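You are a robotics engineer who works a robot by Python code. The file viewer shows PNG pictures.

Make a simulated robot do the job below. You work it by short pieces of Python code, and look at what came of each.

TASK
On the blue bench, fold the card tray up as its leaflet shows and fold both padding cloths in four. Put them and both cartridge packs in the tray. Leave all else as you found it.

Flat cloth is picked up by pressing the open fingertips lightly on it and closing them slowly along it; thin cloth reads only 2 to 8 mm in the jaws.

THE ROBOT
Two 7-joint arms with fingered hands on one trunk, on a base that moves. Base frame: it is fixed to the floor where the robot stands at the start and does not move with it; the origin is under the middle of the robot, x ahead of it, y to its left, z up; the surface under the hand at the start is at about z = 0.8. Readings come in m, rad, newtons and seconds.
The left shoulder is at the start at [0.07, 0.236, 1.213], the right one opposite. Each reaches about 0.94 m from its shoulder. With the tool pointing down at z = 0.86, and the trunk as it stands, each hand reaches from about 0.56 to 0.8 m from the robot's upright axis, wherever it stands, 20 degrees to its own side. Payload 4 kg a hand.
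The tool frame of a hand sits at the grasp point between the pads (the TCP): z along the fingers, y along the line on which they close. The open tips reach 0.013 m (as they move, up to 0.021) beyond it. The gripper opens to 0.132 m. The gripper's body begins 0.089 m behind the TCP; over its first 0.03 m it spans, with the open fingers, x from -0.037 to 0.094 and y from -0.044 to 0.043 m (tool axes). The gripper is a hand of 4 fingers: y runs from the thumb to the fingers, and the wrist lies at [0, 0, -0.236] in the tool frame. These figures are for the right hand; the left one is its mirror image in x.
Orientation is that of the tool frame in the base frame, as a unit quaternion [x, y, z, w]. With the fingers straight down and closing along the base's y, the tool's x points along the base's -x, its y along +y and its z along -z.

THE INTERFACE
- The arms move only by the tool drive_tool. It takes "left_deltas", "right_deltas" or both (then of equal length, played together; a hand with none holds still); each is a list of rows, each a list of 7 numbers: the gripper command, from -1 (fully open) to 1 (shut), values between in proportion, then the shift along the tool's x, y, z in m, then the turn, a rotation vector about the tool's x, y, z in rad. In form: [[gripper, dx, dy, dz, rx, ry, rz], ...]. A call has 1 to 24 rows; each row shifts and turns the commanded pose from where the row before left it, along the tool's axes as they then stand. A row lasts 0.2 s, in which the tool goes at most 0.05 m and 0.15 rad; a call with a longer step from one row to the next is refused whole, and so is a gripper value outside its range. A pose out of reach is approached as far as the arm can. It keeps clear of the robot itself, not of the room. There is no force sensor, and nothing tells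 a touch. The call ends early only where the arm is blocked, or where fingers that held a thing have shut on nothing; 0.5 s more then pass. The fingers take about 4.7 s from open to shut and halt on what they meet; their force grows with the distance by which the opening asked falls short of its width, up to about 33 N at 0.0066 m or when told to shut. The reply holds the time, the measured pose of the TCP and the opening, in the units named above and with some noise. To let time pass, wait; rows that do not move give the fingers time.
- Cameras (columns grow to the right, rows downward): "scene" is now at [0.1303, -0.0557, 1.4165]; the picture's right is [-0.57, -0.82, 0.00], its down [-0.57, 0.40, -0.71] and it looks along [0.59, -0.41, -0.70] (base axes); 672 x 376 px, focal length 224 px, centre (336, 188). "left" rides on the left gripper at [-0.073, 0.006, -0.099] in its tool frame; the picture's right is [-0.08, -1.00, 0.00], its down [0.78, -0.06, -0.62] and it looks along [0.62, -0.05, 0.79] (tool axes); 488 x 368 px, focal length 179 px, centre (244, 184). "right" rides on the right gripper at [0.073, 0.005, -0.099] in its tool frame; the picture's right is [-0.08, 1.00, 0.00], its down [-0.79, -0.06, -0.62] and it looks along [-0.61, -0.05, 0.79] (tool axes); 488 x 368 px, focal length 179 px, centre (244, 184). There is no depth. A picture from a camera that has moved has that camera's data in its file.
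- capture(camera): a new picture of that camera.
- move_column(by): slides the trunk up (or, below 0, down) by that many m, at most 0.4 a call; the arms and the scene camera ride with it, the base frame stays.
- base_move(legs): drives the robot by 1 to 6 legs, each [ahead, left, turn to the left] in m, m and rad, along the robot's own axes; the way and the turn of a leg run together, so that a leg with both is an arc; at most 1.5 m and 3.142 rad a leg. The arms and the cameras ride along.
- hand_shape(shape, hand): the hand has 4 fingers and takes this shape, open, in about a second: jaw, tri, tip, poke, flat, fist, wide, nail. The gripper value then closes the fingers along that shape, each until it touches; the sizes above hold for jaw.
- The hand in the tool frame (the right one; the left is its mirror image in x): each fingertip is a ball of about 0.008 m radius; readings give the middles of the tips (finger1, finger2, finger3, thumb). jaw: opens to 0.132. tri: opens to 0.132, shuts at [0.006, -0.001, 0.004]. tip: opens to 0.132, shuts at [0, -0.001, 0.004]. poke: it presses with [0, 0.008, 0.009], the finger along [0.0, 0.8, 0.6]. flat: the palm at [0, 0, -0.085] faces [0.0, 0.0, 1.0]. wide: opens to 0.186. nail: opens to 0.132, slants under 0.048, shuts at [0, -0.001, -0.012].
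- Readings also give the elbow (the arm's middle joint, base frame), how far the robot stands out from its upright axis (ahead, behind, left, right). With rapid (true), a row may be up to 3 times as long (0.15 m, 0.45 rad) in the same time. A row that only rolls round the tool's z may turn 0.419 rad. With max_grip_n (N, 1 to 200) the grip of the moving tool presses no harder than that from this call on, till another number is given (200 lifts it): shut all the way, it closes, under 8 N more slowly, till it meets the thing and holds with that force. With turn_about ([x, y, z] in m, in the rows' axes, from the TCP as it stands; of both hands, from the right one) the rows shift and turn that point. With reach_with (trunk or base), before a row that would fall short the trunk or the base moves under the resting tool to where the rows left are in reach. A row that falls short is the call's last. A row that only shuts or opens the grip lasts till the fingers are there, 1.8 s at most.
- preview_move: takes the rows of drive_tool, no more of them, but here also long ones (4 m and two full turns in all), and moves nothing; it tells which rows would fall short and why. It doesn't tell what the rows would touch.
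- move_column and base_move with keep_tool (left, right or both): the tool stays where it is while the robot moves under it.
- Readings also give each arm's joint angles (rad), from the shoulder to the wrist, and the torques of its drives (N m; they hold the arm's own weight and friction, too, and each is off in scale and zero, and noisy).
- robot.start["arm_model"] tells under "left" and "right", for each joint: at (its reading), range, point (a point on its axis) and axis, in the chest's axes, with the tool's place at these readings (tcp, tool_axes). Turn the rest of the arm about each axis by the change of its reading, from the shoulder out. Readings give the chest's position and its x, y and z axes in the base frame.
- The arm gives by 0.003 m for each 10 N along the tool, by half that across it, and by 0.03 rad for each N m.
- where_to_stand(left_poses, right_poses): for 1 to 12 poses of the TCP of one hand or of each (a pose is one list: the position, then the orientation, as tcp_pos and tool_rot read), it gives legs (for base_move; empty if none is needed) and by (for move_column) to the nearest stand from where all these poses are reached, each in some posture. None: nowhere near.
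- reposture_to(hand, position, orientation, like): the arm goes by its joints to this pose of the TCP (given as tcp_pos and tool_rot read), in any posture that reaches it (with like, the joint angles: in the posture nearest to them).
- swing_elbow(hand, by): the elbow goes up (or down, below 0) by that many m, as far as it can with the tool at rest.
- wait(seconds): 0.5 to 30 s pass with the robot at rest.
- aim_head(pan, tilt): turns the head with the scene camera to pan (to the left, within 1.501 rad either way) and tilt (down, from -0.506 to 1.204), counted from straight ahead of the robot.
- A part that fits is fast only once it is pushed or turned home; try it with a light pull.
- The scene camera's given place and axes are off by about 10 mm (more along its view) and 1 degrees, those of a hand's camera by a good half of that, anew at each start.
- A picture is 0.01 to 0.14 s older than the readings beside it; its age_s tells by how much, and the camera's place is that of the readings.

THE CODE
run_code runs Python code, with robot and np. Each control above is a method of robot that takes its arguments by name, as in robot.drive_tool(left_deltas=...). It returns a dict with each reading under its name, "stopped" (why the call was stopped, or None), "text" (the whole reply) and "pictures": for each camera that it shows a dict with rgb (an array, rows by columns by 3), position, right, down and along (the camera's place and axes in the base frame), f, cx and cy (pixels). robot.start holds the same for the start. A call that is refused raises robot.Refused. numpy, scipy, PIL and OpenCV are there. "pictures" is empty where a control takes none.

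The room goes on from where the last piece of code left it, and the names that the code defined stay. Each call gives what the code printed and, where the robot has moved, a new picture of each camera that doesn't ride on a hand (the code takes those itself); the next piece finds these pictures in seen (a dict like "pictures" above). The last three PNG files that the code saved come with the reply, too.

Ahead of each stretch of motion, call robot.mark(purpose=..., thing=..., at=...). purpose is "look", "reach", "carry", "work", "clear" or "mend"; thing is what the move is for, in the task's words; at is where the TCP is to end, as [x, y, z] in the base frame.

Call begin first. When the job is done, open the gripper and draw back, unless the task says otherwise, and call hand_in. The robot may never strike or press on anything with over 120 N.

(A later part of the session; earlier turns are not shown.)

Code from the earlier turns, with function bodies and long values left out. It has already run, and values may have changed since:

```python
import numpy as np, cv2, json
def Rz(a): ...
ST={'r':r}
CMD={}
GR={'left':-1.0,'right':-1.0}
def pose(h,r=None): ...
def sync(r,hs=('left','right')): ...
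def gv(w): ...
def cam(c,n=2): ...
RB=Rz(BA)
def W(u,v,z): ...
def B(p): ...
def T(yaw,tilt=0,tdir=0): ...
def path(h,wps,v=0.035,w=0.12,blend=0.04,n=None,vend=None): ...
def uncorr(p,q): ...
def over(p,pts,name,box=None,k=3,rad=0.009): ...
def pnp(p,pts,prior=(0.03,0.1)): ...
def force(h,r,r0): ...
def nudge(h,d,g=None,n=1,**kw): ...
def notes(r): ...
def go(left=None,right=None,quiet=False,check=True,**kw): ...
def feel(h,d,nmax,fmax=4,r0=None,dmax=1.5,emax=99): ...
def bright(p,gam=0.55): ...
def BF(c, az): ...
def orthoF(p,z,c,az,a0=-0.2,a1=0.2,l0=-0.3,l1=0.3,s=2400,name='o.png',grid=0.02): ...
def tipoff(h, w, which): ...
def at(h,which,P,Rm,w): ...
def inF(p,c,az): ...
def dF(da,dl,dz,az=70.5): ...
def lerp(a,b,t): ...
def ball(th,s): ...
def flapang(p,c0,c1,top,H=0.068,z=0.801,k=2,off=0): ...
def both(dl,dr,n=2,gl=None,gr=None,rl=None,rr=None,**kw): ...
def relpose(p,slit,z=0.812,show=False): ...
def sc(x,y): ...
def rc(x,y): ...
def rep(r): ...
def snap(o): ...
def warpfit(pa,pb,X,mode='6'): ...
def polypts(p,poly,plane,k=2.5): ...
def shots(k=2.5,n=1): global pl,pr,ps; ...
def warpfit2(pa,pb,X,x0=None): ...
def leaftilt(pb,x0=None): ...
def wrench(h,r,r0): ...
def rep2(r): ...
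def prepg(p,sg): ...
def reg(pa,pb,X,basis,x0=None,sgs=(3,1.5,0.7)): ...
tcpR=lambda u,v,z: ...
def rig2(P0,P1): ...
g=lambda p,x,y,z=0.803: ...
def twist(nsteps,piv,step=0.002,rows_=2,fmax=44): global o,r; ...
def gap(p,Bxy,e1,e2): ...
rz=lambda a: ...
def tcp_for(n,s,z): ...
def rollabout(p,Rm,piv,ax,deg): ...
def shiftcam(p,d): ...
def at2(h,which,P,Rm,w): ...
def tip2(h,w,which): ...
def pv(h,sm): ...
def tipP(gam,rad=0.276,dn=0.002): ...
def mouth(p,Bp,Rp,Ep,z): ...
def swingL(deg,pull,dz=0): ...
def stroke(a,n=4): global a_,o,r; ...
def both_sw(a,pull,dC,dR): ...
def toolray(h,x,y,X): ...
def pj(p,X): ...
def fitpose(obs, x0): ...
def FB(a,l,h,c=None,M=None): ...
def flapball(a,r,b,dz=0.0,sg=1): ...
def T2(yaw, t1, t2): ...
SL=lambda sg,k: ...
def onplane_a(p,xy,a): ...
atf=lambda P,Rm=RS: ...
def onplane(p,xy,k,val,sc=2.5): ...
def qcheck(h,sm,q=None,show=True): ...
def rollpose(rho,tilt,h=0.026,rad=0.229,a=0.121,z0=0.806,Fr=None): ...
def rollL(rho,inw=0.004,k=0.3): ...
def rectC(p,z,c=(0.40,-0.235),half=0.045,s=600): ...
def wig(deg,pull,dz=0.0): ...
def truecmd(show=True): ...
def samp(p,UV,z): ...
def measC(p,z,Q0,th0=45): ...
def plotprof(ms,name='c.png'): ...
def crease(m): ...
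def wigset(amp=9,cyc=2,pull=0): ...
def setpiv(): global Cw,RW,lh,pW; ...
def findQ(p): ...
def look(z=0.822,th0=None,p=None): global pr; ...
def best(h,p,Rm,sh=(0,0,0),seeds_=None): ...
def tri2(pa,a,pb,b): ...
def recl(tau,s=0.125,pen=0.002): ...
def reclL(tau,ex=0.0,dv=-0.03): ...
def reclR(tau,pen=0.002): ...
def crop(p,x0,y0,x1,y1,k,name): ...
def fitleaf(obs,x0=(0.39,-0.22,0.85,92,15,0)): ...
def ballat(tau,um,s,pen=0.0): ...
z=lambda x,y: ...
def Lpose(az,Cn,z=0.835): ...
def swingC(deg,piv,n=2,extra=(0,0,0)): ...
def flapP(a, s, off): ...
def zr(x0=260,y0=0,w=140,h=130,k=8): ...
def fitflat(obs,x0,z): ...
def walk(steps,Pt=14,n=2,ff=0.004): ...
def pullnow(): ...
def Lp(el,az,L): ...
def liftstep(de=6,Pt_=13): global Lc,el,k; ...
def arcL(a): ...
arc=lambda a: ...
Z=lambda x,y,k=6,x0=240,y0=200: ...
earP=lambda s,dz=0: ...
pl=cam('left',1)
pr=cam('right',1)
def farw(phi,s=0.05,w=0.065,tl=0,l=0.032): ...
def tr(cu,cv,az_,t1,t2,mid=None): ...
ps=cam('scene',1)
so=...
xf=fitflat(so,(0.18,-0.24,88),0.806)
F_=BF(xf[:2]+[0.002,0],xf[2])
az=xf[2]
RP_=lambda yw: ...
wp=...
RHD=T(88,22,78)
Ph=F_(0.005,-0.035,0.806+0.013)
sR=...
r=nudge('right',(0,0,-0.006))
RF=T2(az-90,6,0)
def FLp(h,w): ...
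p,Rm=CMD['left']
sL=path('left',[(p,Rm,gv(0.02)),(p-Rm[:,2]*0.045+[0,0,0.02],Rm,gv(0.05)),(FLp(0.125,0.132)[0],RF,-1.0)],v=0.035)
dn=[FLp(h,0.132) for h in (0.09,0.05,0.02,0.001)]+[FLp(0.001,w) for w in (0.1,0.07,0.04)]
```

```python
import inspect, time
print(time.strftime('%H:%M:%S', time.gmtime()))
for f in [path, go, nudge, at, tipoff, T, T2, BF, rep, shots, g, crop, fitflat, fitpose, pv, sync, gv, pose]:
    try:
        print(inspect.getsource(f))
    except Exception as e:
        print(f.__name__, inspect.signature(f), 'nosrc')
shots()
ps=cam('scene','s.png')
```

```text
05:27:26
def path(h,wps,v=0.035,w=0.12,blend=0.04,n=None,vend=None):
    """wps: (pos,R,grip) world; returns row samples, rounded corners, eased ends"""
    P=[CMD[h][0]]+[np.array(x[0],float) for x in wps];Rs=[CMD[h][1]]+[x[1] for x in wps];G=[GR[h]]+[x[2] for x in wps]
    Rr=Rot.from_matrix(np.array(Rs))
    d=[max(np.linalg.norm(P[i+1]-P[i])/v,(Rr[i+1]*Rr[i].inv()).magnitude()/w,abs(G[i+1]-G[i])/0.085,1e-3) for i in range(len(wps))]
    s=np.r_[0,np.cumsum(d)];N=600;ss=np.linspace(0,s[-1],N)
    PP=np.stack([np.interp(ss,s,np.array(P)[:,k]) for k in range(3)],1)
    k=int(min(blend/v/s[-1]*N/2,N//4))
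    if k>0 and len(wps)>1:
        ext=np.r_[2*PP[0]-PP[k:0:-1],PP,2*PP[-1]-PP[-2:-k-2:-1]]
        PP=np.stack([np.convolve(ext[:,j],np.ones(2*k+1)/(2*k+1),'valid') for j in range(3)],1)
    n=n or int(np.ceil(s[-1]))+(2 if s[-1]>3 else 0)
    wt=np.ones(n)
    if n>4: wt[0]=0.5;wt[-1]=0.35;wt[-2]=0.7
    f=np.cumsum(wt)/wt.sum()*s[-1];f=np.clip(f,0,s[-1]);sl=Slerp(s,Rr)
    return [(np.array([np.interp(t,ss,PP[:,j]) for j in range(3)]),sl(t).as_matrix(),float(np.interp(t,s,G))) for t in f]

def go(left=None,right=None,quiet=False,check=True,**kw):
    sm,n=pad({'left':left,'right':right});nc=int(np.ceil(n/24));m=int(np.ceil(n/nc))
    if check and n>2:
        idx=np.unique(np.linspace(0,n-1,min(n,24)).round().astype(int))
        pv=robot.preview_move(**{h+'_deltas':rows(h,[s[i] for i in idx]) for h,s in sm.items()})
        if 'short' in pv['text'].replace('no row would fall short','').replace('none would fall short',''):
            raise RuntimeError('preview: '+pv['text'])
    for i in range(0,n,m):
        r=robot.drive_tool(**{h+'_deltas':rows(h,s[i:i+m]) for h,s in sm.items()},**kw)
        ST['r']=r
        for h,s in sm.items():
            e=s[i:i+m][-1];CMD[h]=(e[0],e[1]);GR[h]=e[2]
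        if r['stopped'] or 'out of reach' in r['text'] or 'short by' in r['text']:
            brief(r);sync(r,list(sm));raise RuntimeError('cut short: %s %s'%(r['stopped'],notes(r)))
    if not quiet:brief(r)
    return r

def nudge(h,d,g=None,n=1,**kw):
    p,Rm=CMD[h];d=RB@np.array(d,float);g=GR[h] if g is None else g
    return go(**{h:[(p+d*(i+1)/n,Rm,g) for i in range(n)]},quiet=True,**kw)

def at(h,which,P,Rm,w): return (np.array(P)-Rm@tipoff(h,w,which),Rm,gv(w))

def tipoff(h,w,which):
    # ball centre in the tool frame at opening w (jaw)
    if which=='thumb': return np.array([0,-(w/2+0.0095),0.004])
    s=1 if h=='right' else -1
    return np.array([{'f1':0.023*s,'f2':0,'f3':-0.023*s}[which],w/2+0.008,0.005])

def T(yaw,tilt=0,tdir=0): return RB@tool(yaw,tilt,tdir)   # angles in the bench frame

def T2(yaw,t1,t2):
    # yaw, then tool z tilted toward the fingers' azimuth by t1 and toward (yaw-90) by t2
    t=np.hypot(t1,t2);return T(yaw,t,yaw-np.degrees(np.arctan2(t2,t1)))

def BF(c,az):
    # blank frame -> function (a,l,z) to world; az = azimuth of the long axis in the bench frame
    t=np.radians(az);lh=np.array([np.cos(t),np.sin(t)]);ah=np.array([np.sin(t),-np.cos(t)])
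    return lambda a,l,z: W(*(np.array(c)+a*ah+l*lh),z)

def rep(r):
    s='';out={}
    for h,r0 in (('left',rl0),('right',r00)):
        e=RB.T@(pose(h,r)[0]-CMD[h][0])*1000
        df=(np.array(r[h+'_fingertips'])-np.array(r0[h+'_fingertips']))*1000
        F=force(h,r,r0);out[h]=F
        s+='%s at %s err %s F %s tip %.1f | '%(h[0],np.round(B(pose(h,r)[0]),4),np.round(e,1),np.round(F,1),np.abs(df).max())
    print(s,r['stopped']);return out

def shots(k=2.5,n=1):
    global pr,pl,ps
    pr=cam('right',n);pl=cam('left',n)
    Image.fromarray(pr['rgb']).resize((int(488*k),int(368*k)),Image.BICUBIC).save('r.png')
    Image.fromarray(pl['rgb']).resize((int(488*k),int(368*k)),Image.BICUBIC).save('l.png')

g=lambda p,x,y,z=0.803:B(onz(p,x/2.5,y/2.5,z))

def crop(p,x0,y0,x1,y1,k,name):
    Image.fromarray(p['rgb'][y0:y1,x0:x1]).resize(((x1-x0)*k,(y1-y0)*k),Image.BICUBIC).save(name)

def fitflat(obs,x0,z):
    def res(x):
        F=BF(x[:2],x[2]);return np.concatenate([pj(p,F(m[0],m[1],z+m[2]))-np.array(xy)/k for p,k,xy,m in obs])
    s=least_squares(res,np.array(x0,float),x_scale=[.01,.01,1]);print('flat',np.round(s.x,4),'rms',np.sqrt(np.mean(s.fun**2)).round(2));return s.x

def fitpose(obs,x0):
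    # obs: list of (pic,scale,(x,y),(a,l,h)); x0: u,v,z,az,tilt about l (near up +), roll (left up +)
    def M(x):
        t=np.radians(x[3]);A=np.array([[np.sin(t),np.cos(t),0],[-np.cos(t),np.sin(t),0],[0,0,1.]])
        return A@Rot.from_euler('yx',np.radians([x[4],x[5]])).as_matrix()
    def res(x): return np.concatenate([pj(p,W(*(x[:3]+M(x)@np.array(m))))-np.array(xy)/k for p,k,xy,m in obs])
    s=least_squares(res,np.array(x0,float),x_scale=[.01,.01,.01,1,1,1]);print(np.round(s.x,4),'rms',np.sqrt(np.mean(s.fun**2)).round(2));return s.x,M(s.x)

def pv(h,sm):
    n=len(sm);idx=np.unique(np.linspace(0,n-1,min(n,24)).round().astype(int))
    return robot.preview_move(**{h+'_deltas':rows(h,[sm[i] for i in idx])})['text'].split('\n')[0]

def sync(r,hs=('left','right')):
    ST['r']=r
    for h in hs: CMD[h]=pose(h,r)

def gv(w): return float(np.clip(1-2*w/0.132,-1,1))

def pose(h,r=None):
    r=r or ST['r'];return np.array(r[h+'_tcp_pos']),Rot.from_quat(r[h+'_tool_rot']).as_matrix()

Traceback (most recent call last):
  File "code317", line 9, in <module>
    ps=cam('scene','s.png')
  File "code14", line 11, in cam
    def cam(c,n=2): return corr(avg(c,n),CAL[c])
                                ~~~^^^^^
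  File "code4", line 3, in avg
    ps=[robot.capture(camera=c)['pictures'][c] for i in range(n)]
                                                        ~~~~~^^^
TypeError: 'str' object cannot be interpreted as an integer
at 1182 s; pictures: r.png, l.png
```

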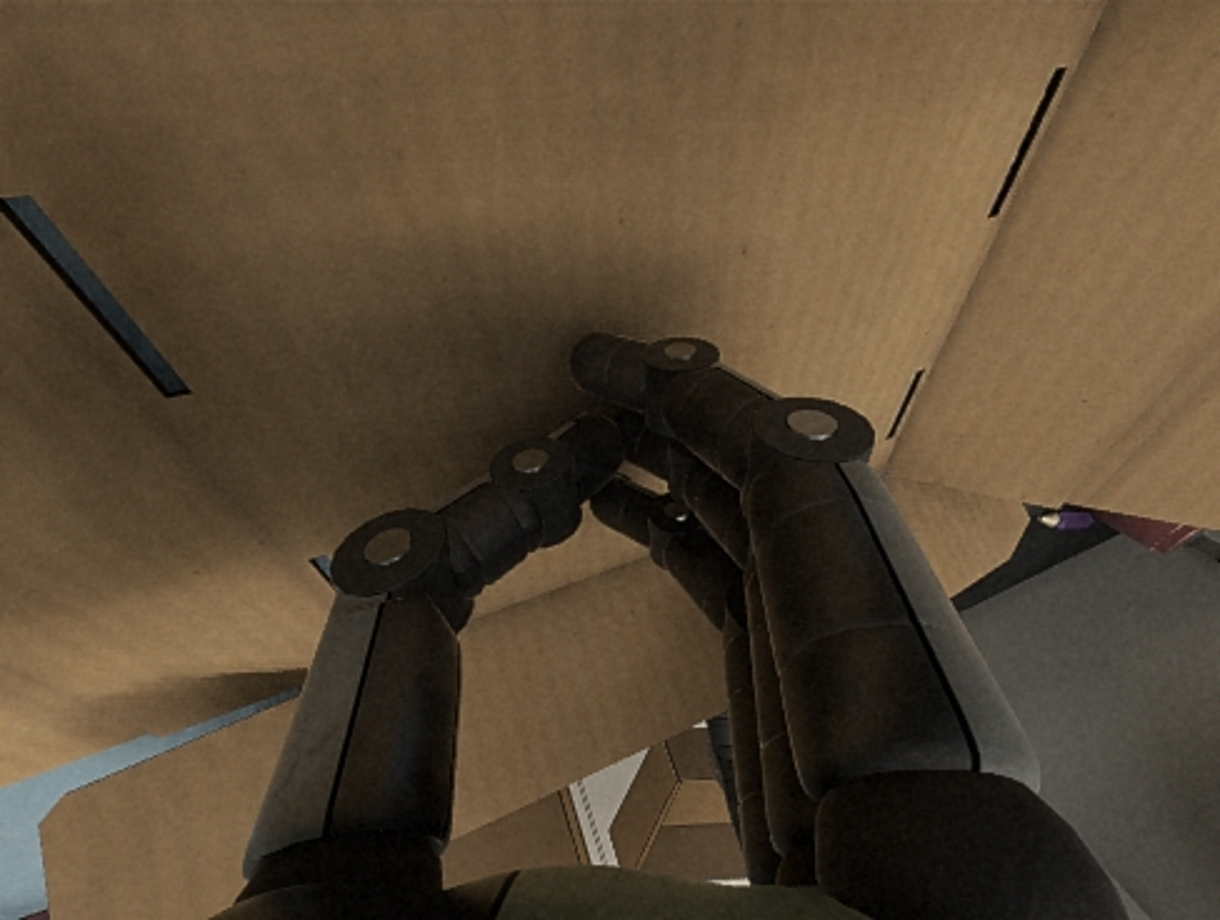

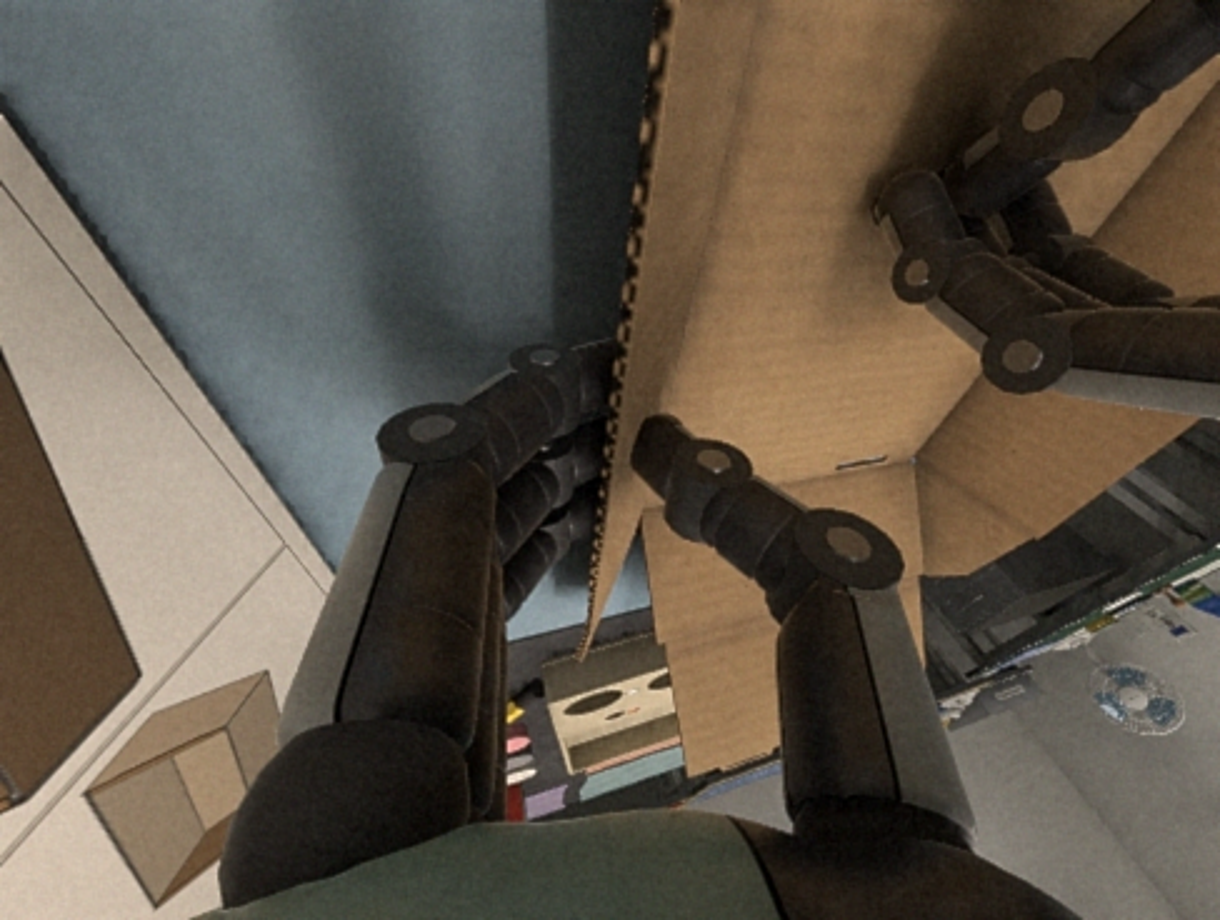

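```python
ps=cam('scene',2)
crop(ps,160,100,520,376,4,'s.png')
print(len(sL),len(dn))
for x in sL: print(np.round(B(x[0]),3),round(x[2],2))
print()
for x in dn: print(np.round(B(x[0]),3),round(x[2],2))
print(az, np.round(RB.T@RF,2))
```

```text
26 7
[ 0.298 -0.204  0.845] 0.96
[ 0.298 -0.204  0.845] 0.88
[ 0.298 -0.204  0.845] 0.8
[ 0.298 -0.204  0.846] 0.71
[ 0.3   -0.205  0.854] 0.63
[ 0.302 -0.206  0.865] 0.55
[ 0.305 -0.207  0.876] 0.47
[ 0.307 -0.208  0.887] 0.39
[ 0.309 -0.209  0.899] 0.31
[ 0.31  -0.208  0.908] 0.23
[ 0.307 -0.2    0.911] 0.14
[ 0.304 -0.191  0.914] 0.06
[ 0.301 -0.182  0.917] -0.02
[ 0.298 -0.173  0.92 ] -0.1
[ 0.294 -0.164  0.922] -0.18
[ 0.291 -0.155  0.925] -0.26
[ 0.288 -0.146  0.928] -0.34
[ 0.285 -0.137  0.931] -0.43
[ 0.281 -0.129  0.934] -0.51
[ 0.278 -0.12   0.937] -0.59
[ 0.275 -0.111  0.939] -0.67
[ 0.272 -0.102  0.942] -0.75
[ 0.269 -0.093  0.945] -0.83
[ 0.265 -0.084  0.948] -0.91
[ 0.263 -0.078  0.95 ] -0.97
[ 0.262 -0.075  0.951] -1.0

[ 0.262 -0.075  0.916] -1.0
[ 0.262 -0.075  0.876] -1.0
[ 0.262 -0.075  0.846] -1.0
[ 0.262 -0.075  0.827] -1.0
[ 0.246 -0.074  0.825] -0.52
[ 0.231 -0.074  0.824] -0.06
[ 0.216 -0.073  0.822] 0.39
87.83507249140166 [[ 0.04  0.99  0.1 ]
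 [ 1.   -0.04 -0.  ]
 [-0.    0.1  -0.99]]
at 1182 s; pictures: s.png
```

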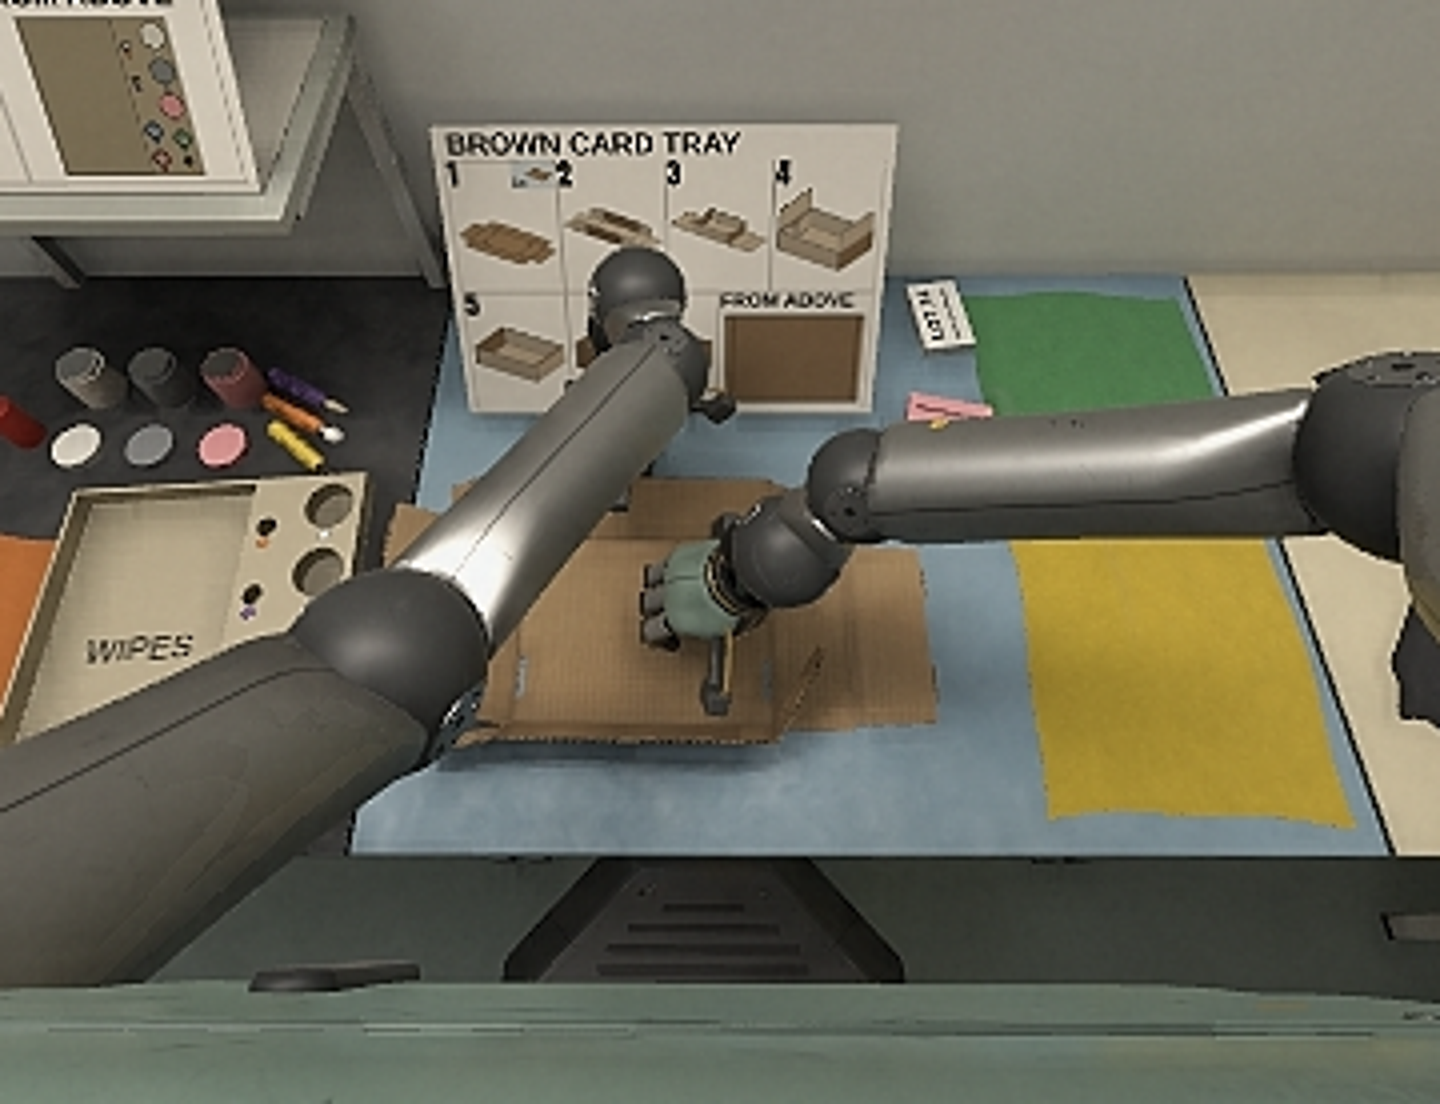

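```python
robot.mark(purpose='reach',thing='card tray: far-left ear',at=list(sL[-1][0]))
p,Rm=CMD['right']
sR=[(p+np.array([0,0,-0.004*min(1,(i+1)/2)]),Rm,1.0) for i in range(3)]
r=go(left=sL,right=sR,quiet=True);rep(r)
shots()
```

```text
l at [ 0.2627 -0.0746  0.9525] err [0.8 0.3 1.6] F [  9.5 -14.6  -4.6] tip 65.6 | r at [ 0.1854 -0.2644  0.8155] err [0.4 0.6 3.5] F [-3.2 -2.5  3.7] tip 8.5 |  None
at 1190 s; pictures: scene, r.png, l.png
```

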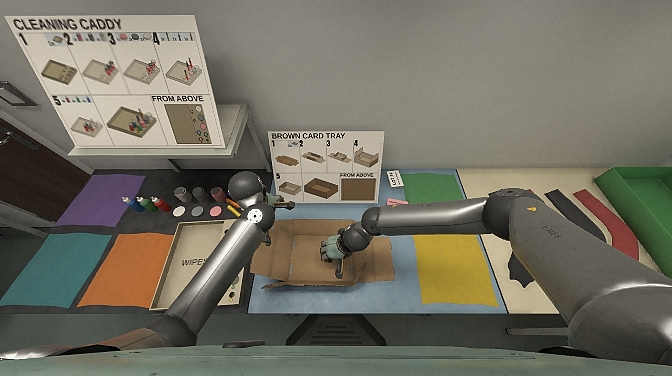

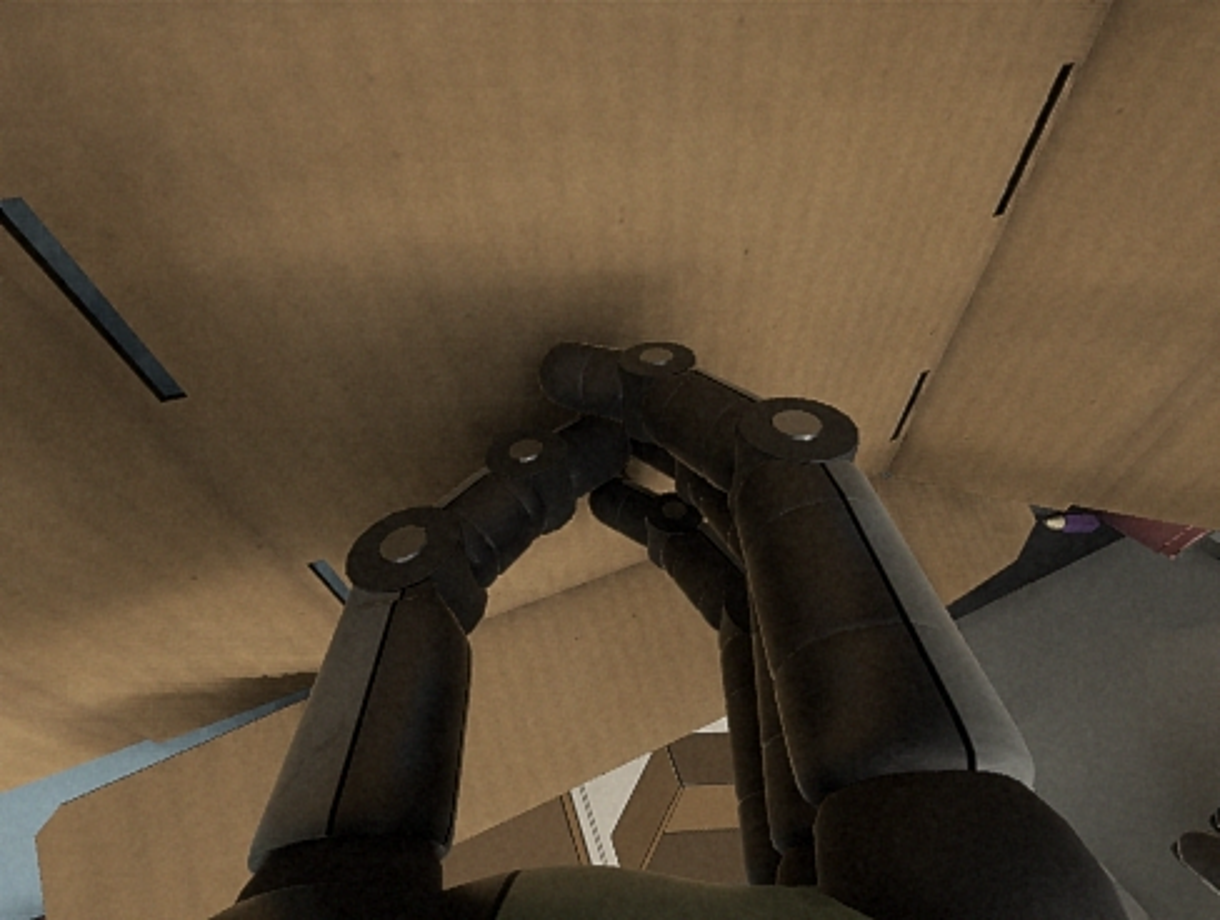

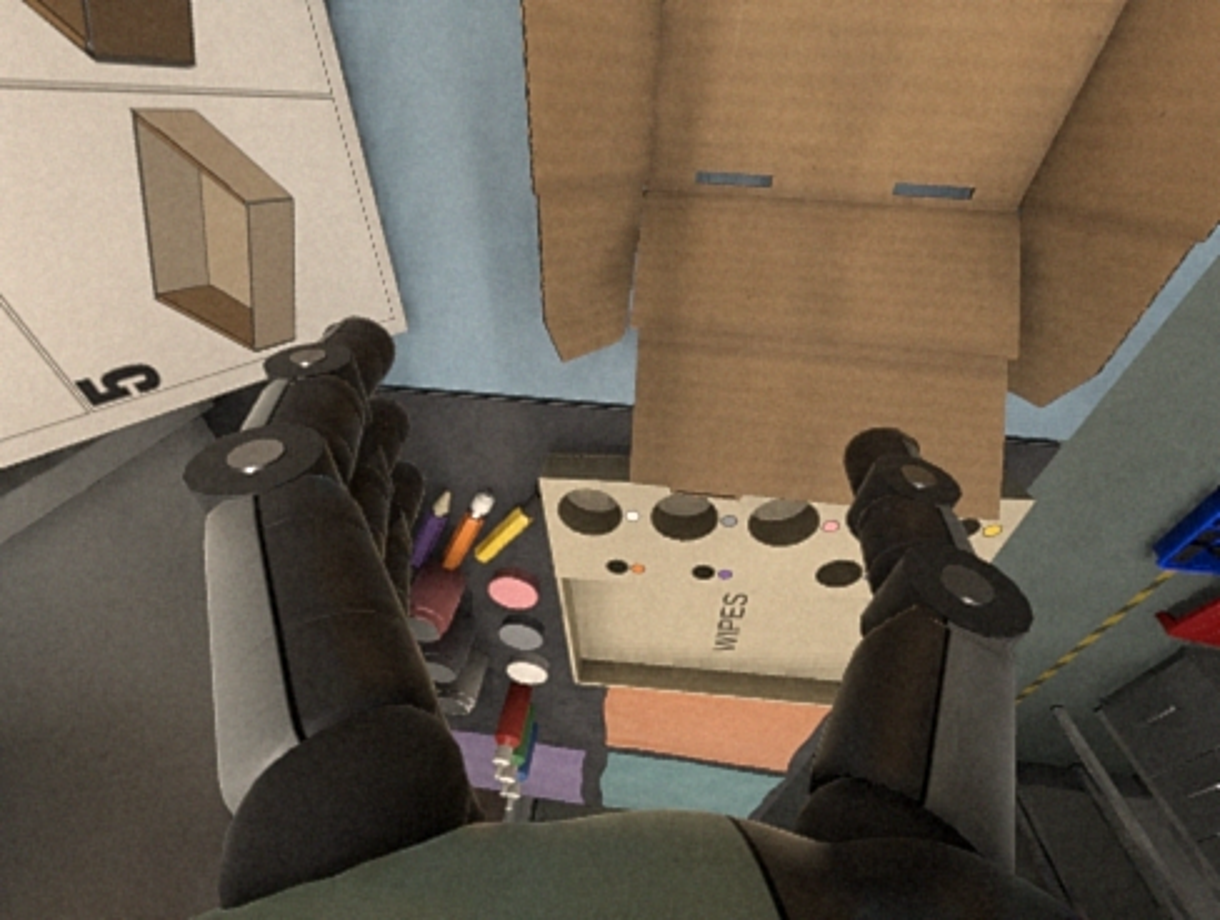

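```python
obs=[(pl,2.5,(696,179),SL(1,0)),(pl,2.5,(772,181),SL(1,1)),(pl,2.5,(894,190),SL(1,2)),(pl,2.5,(974,193),SL(1,3))]
print(SL(1,0))
x=fitflat(obs,(0.181,-0.230,87.8),0.806)
def wallpt(sa,th,l,h): # point on long wall, sa=+1 far
    t=np.radians(th);return (sa*(0.089+h*np.cos(t)),l,h*np.sin(t))
def earpt(sa,sg,th,e,d,h):
    t=np.radians(th);ee=np.radians(e)
    nin=np.array([-sa*np.sin(t),0,np.cos(t)])
    return np.array(wallpt(sa,th,sg*0.109,h))+d*(np.cos(ee)*np.array([0,sg,0])+np.sin(ee)*nin)
def flappt(sg,f,a,d):
    t=np.radians(f);return (a,sg*(0.114+d*np.cos(t)),d*np.sin(t))
def PF(p,m,F=None): 
    F=F or F_
    return np.round(pj(p,F(m[0],m[1],0.806+m[2]))*2.5)
Fx=BF(x[:2],x[2])
for f in (25,35,45,55): print(f,PF(pl,flappt(1,f,0.081,0.146),Fx),PF(pl,flappt(1,f,-0.081,0.146),Fx),PF(pl,flappt(1,f,-0.0875,0.075),Fx))
for th in (40,50,60): print(th,PF(pl,wallpt(1,th,0.109,0.066),Fx),[PF(pl,earpt(1,1,th,e,0.075,0.05),Fx) for e in (-15,0,15)])
for th in (40,50,60): print(th,PF(pl,wallpt(-1,th,0.109,0.066),Fx),[PF(pl,earpt(-1,1,th,e,0.075,0.05),Fx) for e in (-15,0,15)])
```

```text
(0.0605, 0.109, 0)
flat [ 0.1858 -0.2345 89.6165] rms 0.65
25 [625. 485.] [935. 517.] [986. 380.]
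35 [622. 495.] [969. 532.] [1007.  379.]
45 [619. 498.] [1015.  540.] [1032.  373.]
55 [617. 489.] [1075.  537.] [1060.  359.]
40 [501. 181.] [array([531., 331.]), array([548., 349.]), array([566., 359.])]
50 [516. 185.] [array([534., 338.]), array([557., 355.]), array([582., 364.])]
60 [535. 189.] [array([540., 345.]), array([569., 360.]), array([600., 367.])]
40 [1271.  223.] [array([1082.,  375.]), array([1072.,  392.]), array([1068.,  401.])]
50 [1269.  226.] [array([1086.,  382.]), array([1067.,  397.]), array([1054.,  403.])]
60 [1258.  228.] [array([1085.,  389.]), array([1057.,  401.]), array([1035.,  404.])]
at 1190 s; pictures: none, as the robot has not moved
```

```python
robot.mark(purpose='work',thing='card tray: far-left ear',at=list(dn[-1][0]))
r=go(left=path('left',[FLp(0.03,0.132),FLp(0.002,0.132)],v=0.025),quiet=True);rep(r)
shots()
```

```text
l at [ 0.2618 -0.0741  0.829 ] err [-0.1  0.7  1.1] F [ 2.4 -3.   3.2] tip 67.8 | r at [ 0.1853 -0.2625  0.8153] err [0.3 2.6 3.3] F [-3.1 -0.   3. ] tip 10.0 |  None
at 1192 s; pictures: scene, r.png, l.png
```

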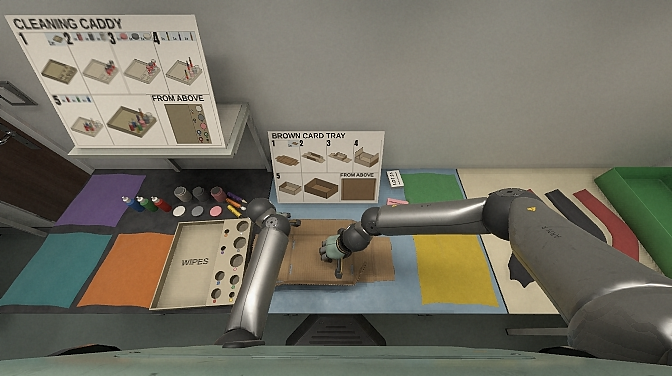

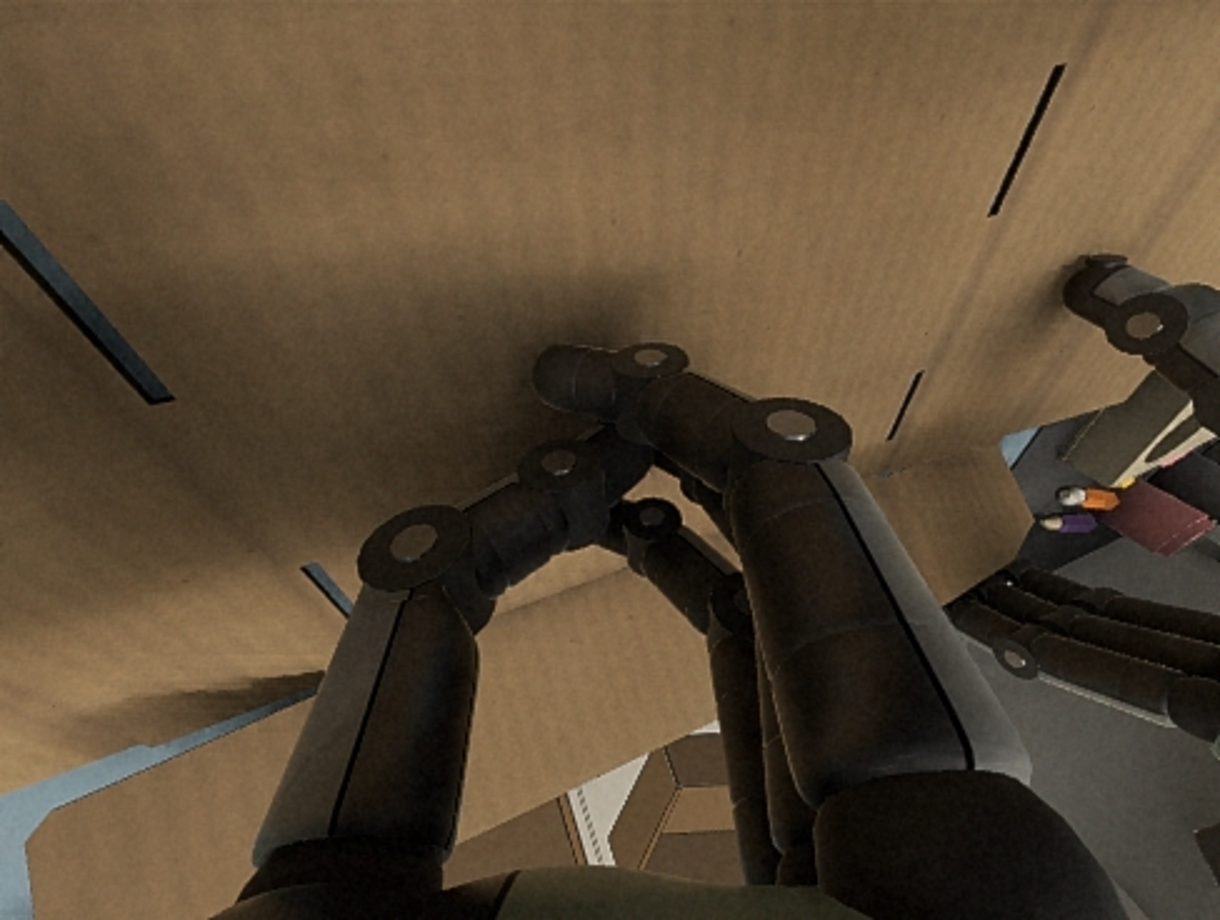

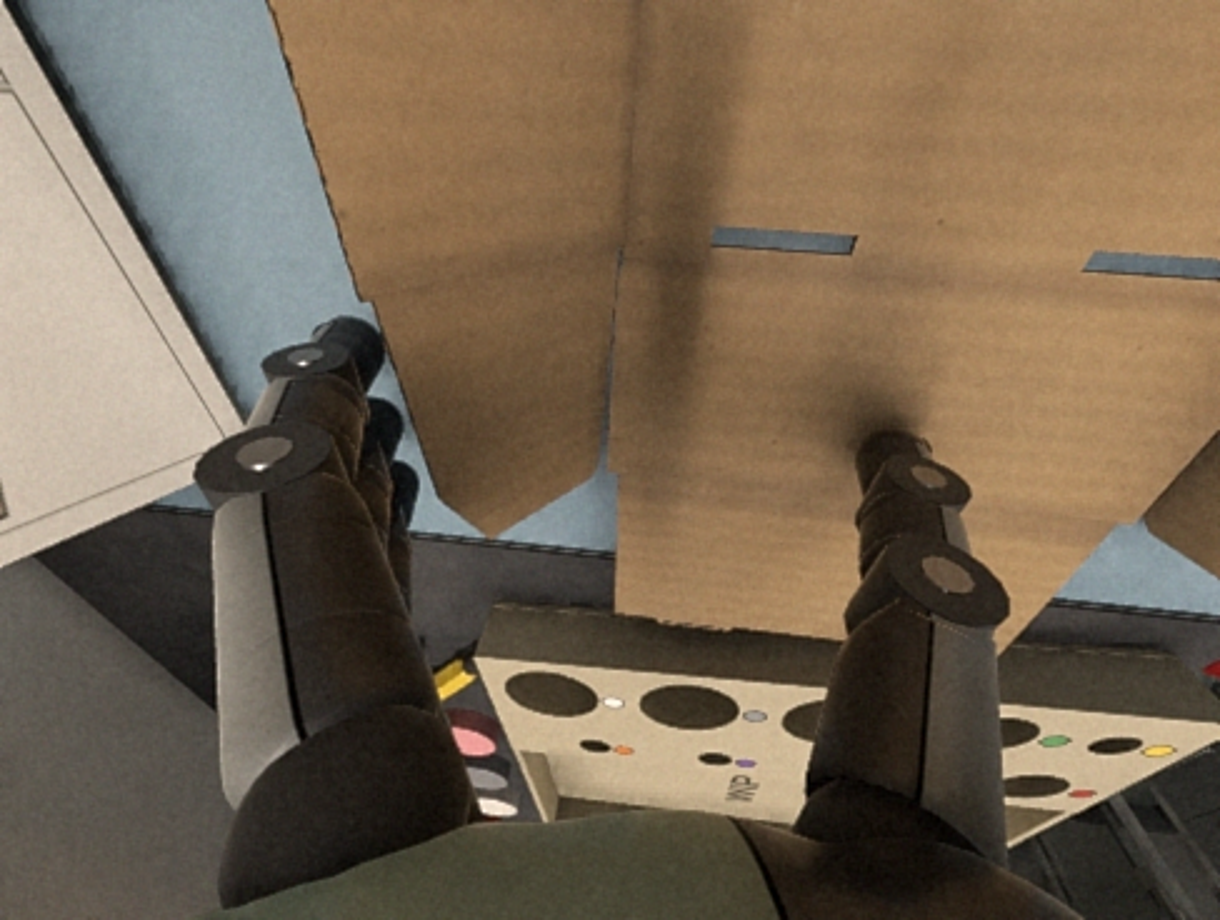

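```python
wps=[FLp(0.002,0.04),at('left','thumb',F_(-0.002,0.142,0.806+0.008+0.006),RF,0.032)]
s=path('left',wps,v=0.02,blend=0.01)
print(len(s))
r=go(left=s,quiet=True);rep(r)
shots()
```

```text
20
t 1197.4 stopped stopped in row 20 (left hand): the held thing left the tool; the commanded pose is now the measured one
left [0.4237 0.0862 0.8281] err mm [0.8 0.3 1.5] rot [0.005 0.002 0.008] w 0.0317 q [-0.15 -0.13 -0.15  1.68  0.92 -1.36 -0.82] tau [2.91, -1.27, -2.09, 9.75, -0.06, -0.08, -0.08]
right [ 0.3701 -0.083   0.8159] err mm [0.1 1.  3.9] rot [0.007 0.01  0.002] w 0.0 q [ 0.92  0.4  -1.89  1.55 -0.55 -0.42  0.9 ] tau [13.91, 0.66, 5.32, 3.02, 0.09, -0.12, -0.14]
Traceback (most recent call last):
  File "code322", line 4, in <module>
    r=go(left=s,quiet=True);rep(r)
  File "code30", line 16, in go
    brief(r);sync(r,list(sm));raise RuntimeError('cut short: %s %s'%(r['stopped'],notes(r)))
                              ^^^^^^^^^^^^^^^^^^^^^^^^^^^^^^^^^^^^^^^^^^^^^^^^^^^^^^^^^^^^^^
RuntimeError: cut short: stopped in row 20 (left hand): the held thing left the tool; the commanded pose is now the measured one ["left joints allow a turn about the tool's z of: [5.76, 0.0]", 'stopped in row 20 (left hand): the held thing left the tool; the commanded pose is now the measured one']
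at 1197 s; pictures: scene
```

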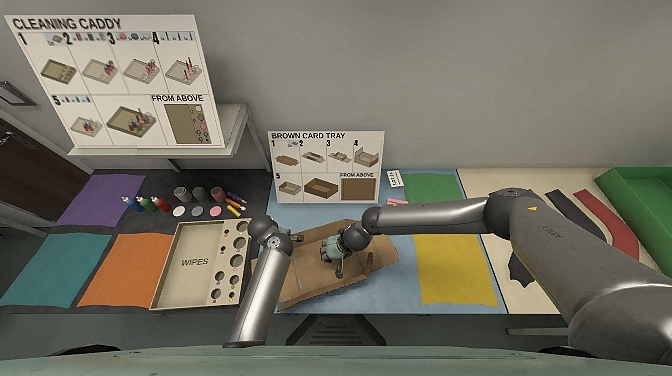

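```python
shots();ps=cam('scene',2);crop(ps,230,190,430,330,6,'s.png');rep(ST['r']);print(GR)
```

```text
l at [ 0.2103 -0.0884  0.8281] err [0. 0. 0.] F [ 5.7 -3.7  3.3] tip 18.1 | r at [ 0.1849 -0.2641  0.8159] err [-0.1  1.   3.9] F [-2.9 -0.8 -2.7] tip 10.0 |  stopped in row 20 (left hand): the held thing left the tool; the commanded pose is now the measured one
{'left': 0.5151515151515151, 'right': 1.0}
at 1198 s; pictures: r.png, l.png, s.png
```

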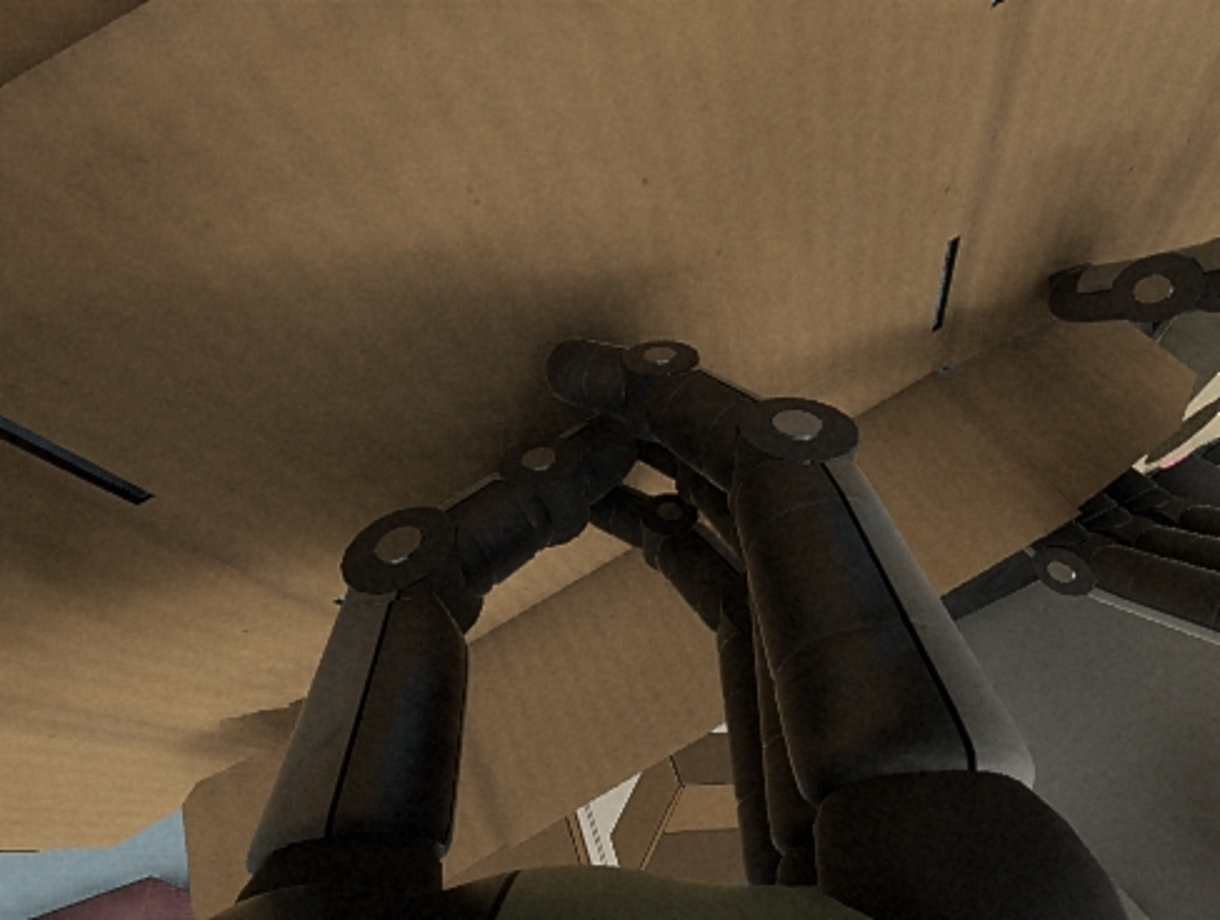

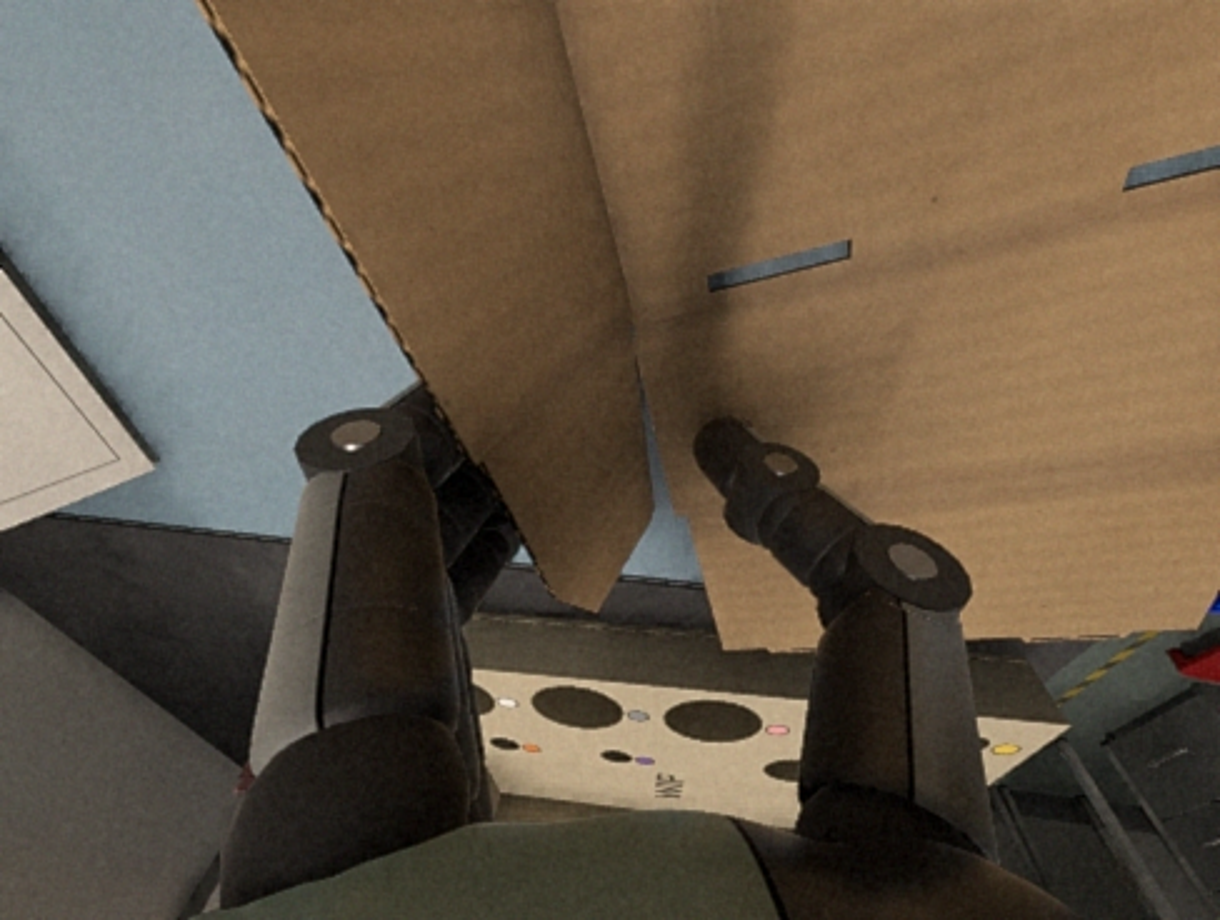

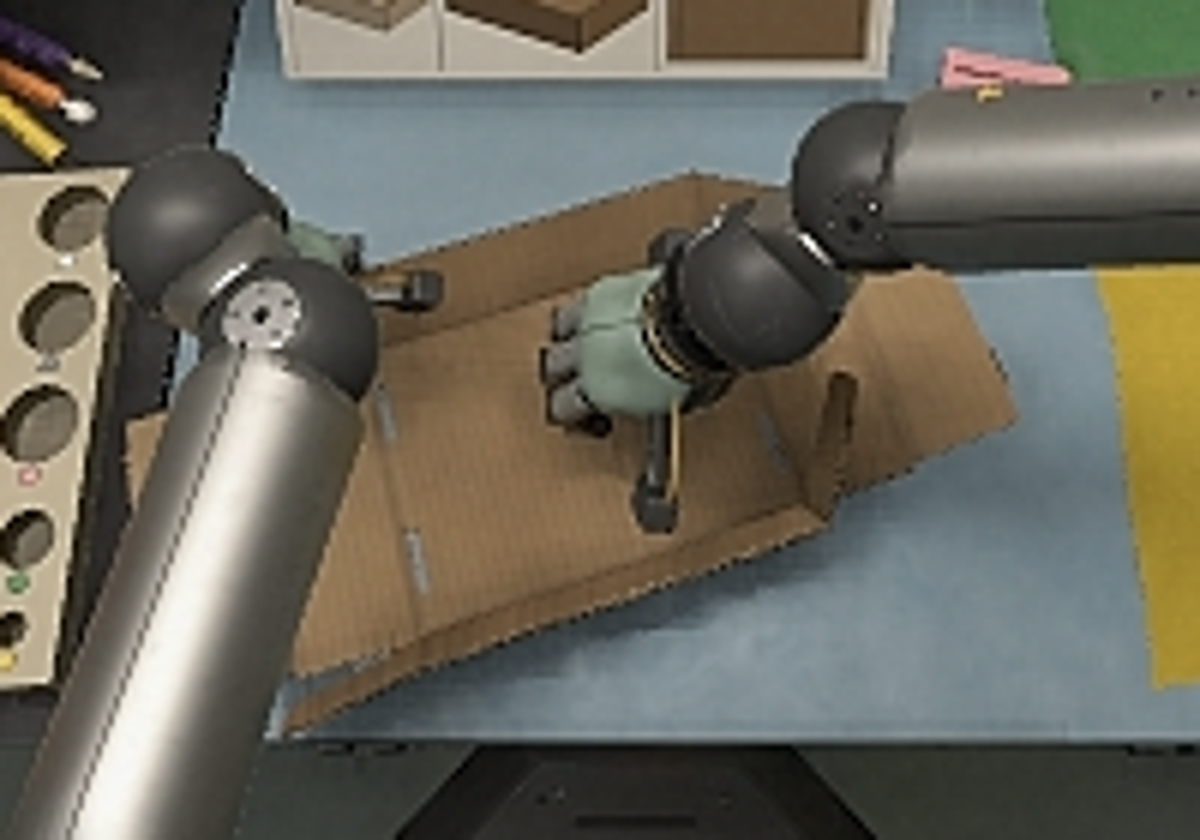

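```python
r=ST['r']
for h in ('left','right'):
    p,Rm=pose(h,r)
    print(h,np.round([(Rm.T@(np.array(t)-p)) for t in r[h+'_fingertips']],4).tolist(),np.round([B(t) for t in r[h+'_fingertips']],4).tolist())
obs=[(pl,2.5,(708,284),SL(1,0)),(pl,2.5,(850,249),SL(1,1)),(pl,2.5,(1126,181),SL(1,2)),(pr,2.5,(937,330),SL(1,0)),(pr,2.5,(955,238),SL(1,1)),(pr,2.5,(146,500),SL(-1,2))]
x=fitflat(obs,(0.181,-0.230,108),0.806)
Fx=BF(x[:2],x[2])
def inF(P,x):
    t=np.radians(x[2]);d=B(P)[:2]-x[:2];return np.round([d@[np.sin(t),-np.cos(t)],d@[np.cos(t),np.sin(t)],P[2]-0.806],4)
for h in ('left','right'): print(h,[inF(np.array(t),x).tolist() for t in r[h+'_fingertips']])
for th in (50,60,70): print(th,[PF(pl,earpt(1,1,th,e,0.075,0.05),Fx) for e in (-15,0,15)])
```

```text
left [[-0.1515, -0.5073, 0.7735], [-0.1457, -0.4851, 0.7766], [-0.1408, -0.463, 0.7798], [-0.1953, -0.4755, 0.7794]] [[-0.2198, -0.2238, 0.0064], [-0.1972, -0.2187, 0.0056], [-0.1748, -0.2144, 0.0047], [-0.1889, -0.2685, 0.0036]]
right [[0.3989, -0.2943, 0.7398], [0.4249, -0.2803, 0.7345], [0.4432, -0.3034, 0.7328], [0.4227, -0.291, 0.7415]] [[-0.1702, -0.2438, -0.0005], [-0.1962, -0.2316, 0.0083], [-0.2151, -0.2529, 0.0002], [-0.1938, -0.239, -0.0021]]
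flat [  0.1628  -0.2523 104.2649] rms 2.38
left [[-0.3637, 0.1219, -0.7996], [-0.3406, 0.1213, -0.8004], [-0.3178, 0.1199, -0.8013], [-0.3448, 0.071, -0.8024]]
right [[-0.3206, 0.0903, -0.8065], [-0.3428, 0.1085, -0.7977], [-0.3664, 0.0926, -0.8058], [-0.3423, 0.1008, -0.8081]]
50 [array([506., 556.]), array([540., 589.]), array([576., 619.])]
60 [array([514., 573.]), array([558., 602.]), array([606., 625.])]
70 [array([526., 590.]), array([581., 612.]), array([639., 627.])]
at 1198 s; pictures: none, as the robot has not moved
```

```python
obs=[(pl,2.5,(708,284),SL(1,0)),(pl,2.5,(850,249),SL(1,1)),(pl,2.5,(1126,181),SL(1,2))]
x=fitflat(obs,(0.181,-0.230,108),0.806);Fx=BF(x[:2],x[2])
def tips(h,r=None):
    r=r or ST['r'];p,Rm=pose(h,r);return [p+Rm@np.array(t) for t in r[h+'_fingertips']]
for h in ('left','right'): print(h,[inF(t,x).tolist() for t in tips(h)])
print(np.round(B(Fx(0,0.17,0.8)),3),np.round(B(Fx(0,0,0.8)),3))
```

```text
flat [  0.1701  -0.2509 107.7516] rms 0.93
left [[0.1019, 0.1134, 0.0179], [0.1109, 0.1348, 0.019], [0.1189, 0.1561, 0.02], [0.0633, 0.1517, 0.0158]]
right [[-0.0132, -0.014, 0.0071], [0.0155, -0.005, 0.0063], [0.0294, -0.0311, 0.0083], [0.0102, -0.0148, 0.013]]
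[ 0.118 -0.089  0.8  ] [ 0.17  -0.251  0.8  ]
at 1198 s; pictures: none, as the robot has not moved
```

```python
robot.mark(purpose='mend',thing='card tray: turn the blank square again',at=list(W(0.26,-0.08,0.82)))
piv=np.array([0.184,-0.262])
def rotp(P,deg):
    b=B(P);t=np.radians(deg);d=b[:2]-piv
    return W(*(piv+np.array([[np.cos(t),-np.sin(t)],[np.sin(t),np.cos(t)]])@d),b[2])
P1=Fx(0.01,0.168,0.806+0.008+0.003);P2=P1+np.array([0,0,-0.008])
s=path('left',[at('left','thumb',P1,RF,0.13),at('left','thumb',P2,RF,0.13)],blend=0.004,v=0.02)
r=go(left=s,quiet=True);rep(r)
print([inF(t,x).tolist() for t in tips('left')])
```

```text
l at [ 0.2026 -0.0896  0.8226] err [0.6 1.  1.8] F [ 5.3 -2.5  9.3] tip 67.2 | r at [ 0.1848 -0.2636  0.8166] err [-0.2  1.5  4.6] F [-2.6 -0.5 -2.9] tip 8.3 |  None
[[0.1414, 0.0973, 0.0188], [0.1495, 0.1178, 0.019], [0.1571, 0.1405, 0.0184], [0.0101, 0.1686, 0.0067]]
at 1206 s; pictures: scene
```

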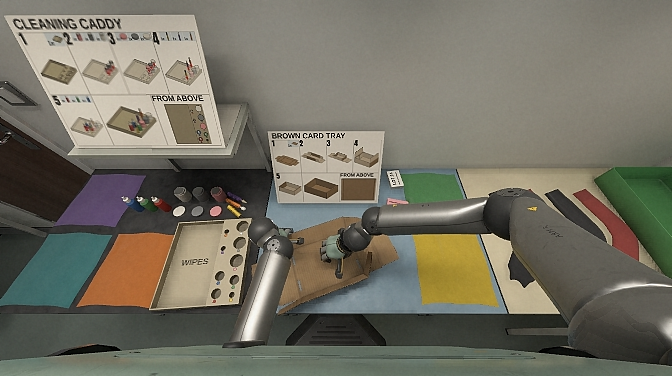

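```python
P3=P2+np.array([0,0,-0.004])
s=path('left',[at('left','thumb',P3,RF,0.13)],n=1)
sv=CMD['left'];CMD['left']=s[-1][:2]
s+=path('left',[at('left','thumb',rotp(P3,-d),RF,0.13) for d in (6,12,19)],v=0.015);CMD['left']=sv
r=go(left=s,quiet=True);rep(r);shots()
```

```text
l at [ 0.2598 -0.0812  0.8207] err [-1.9  0.8  3.9] F [-3.8 -4.1 13.5] tip 67.2 | r at [ 0.1842 -0.2648  0.816 ] err [-0.8  0.3  4. ] F [-2.4 -1.5 -4.9] tip 10.0 |  None
at 1209 s; pictures: scene, r.png, l.png
```

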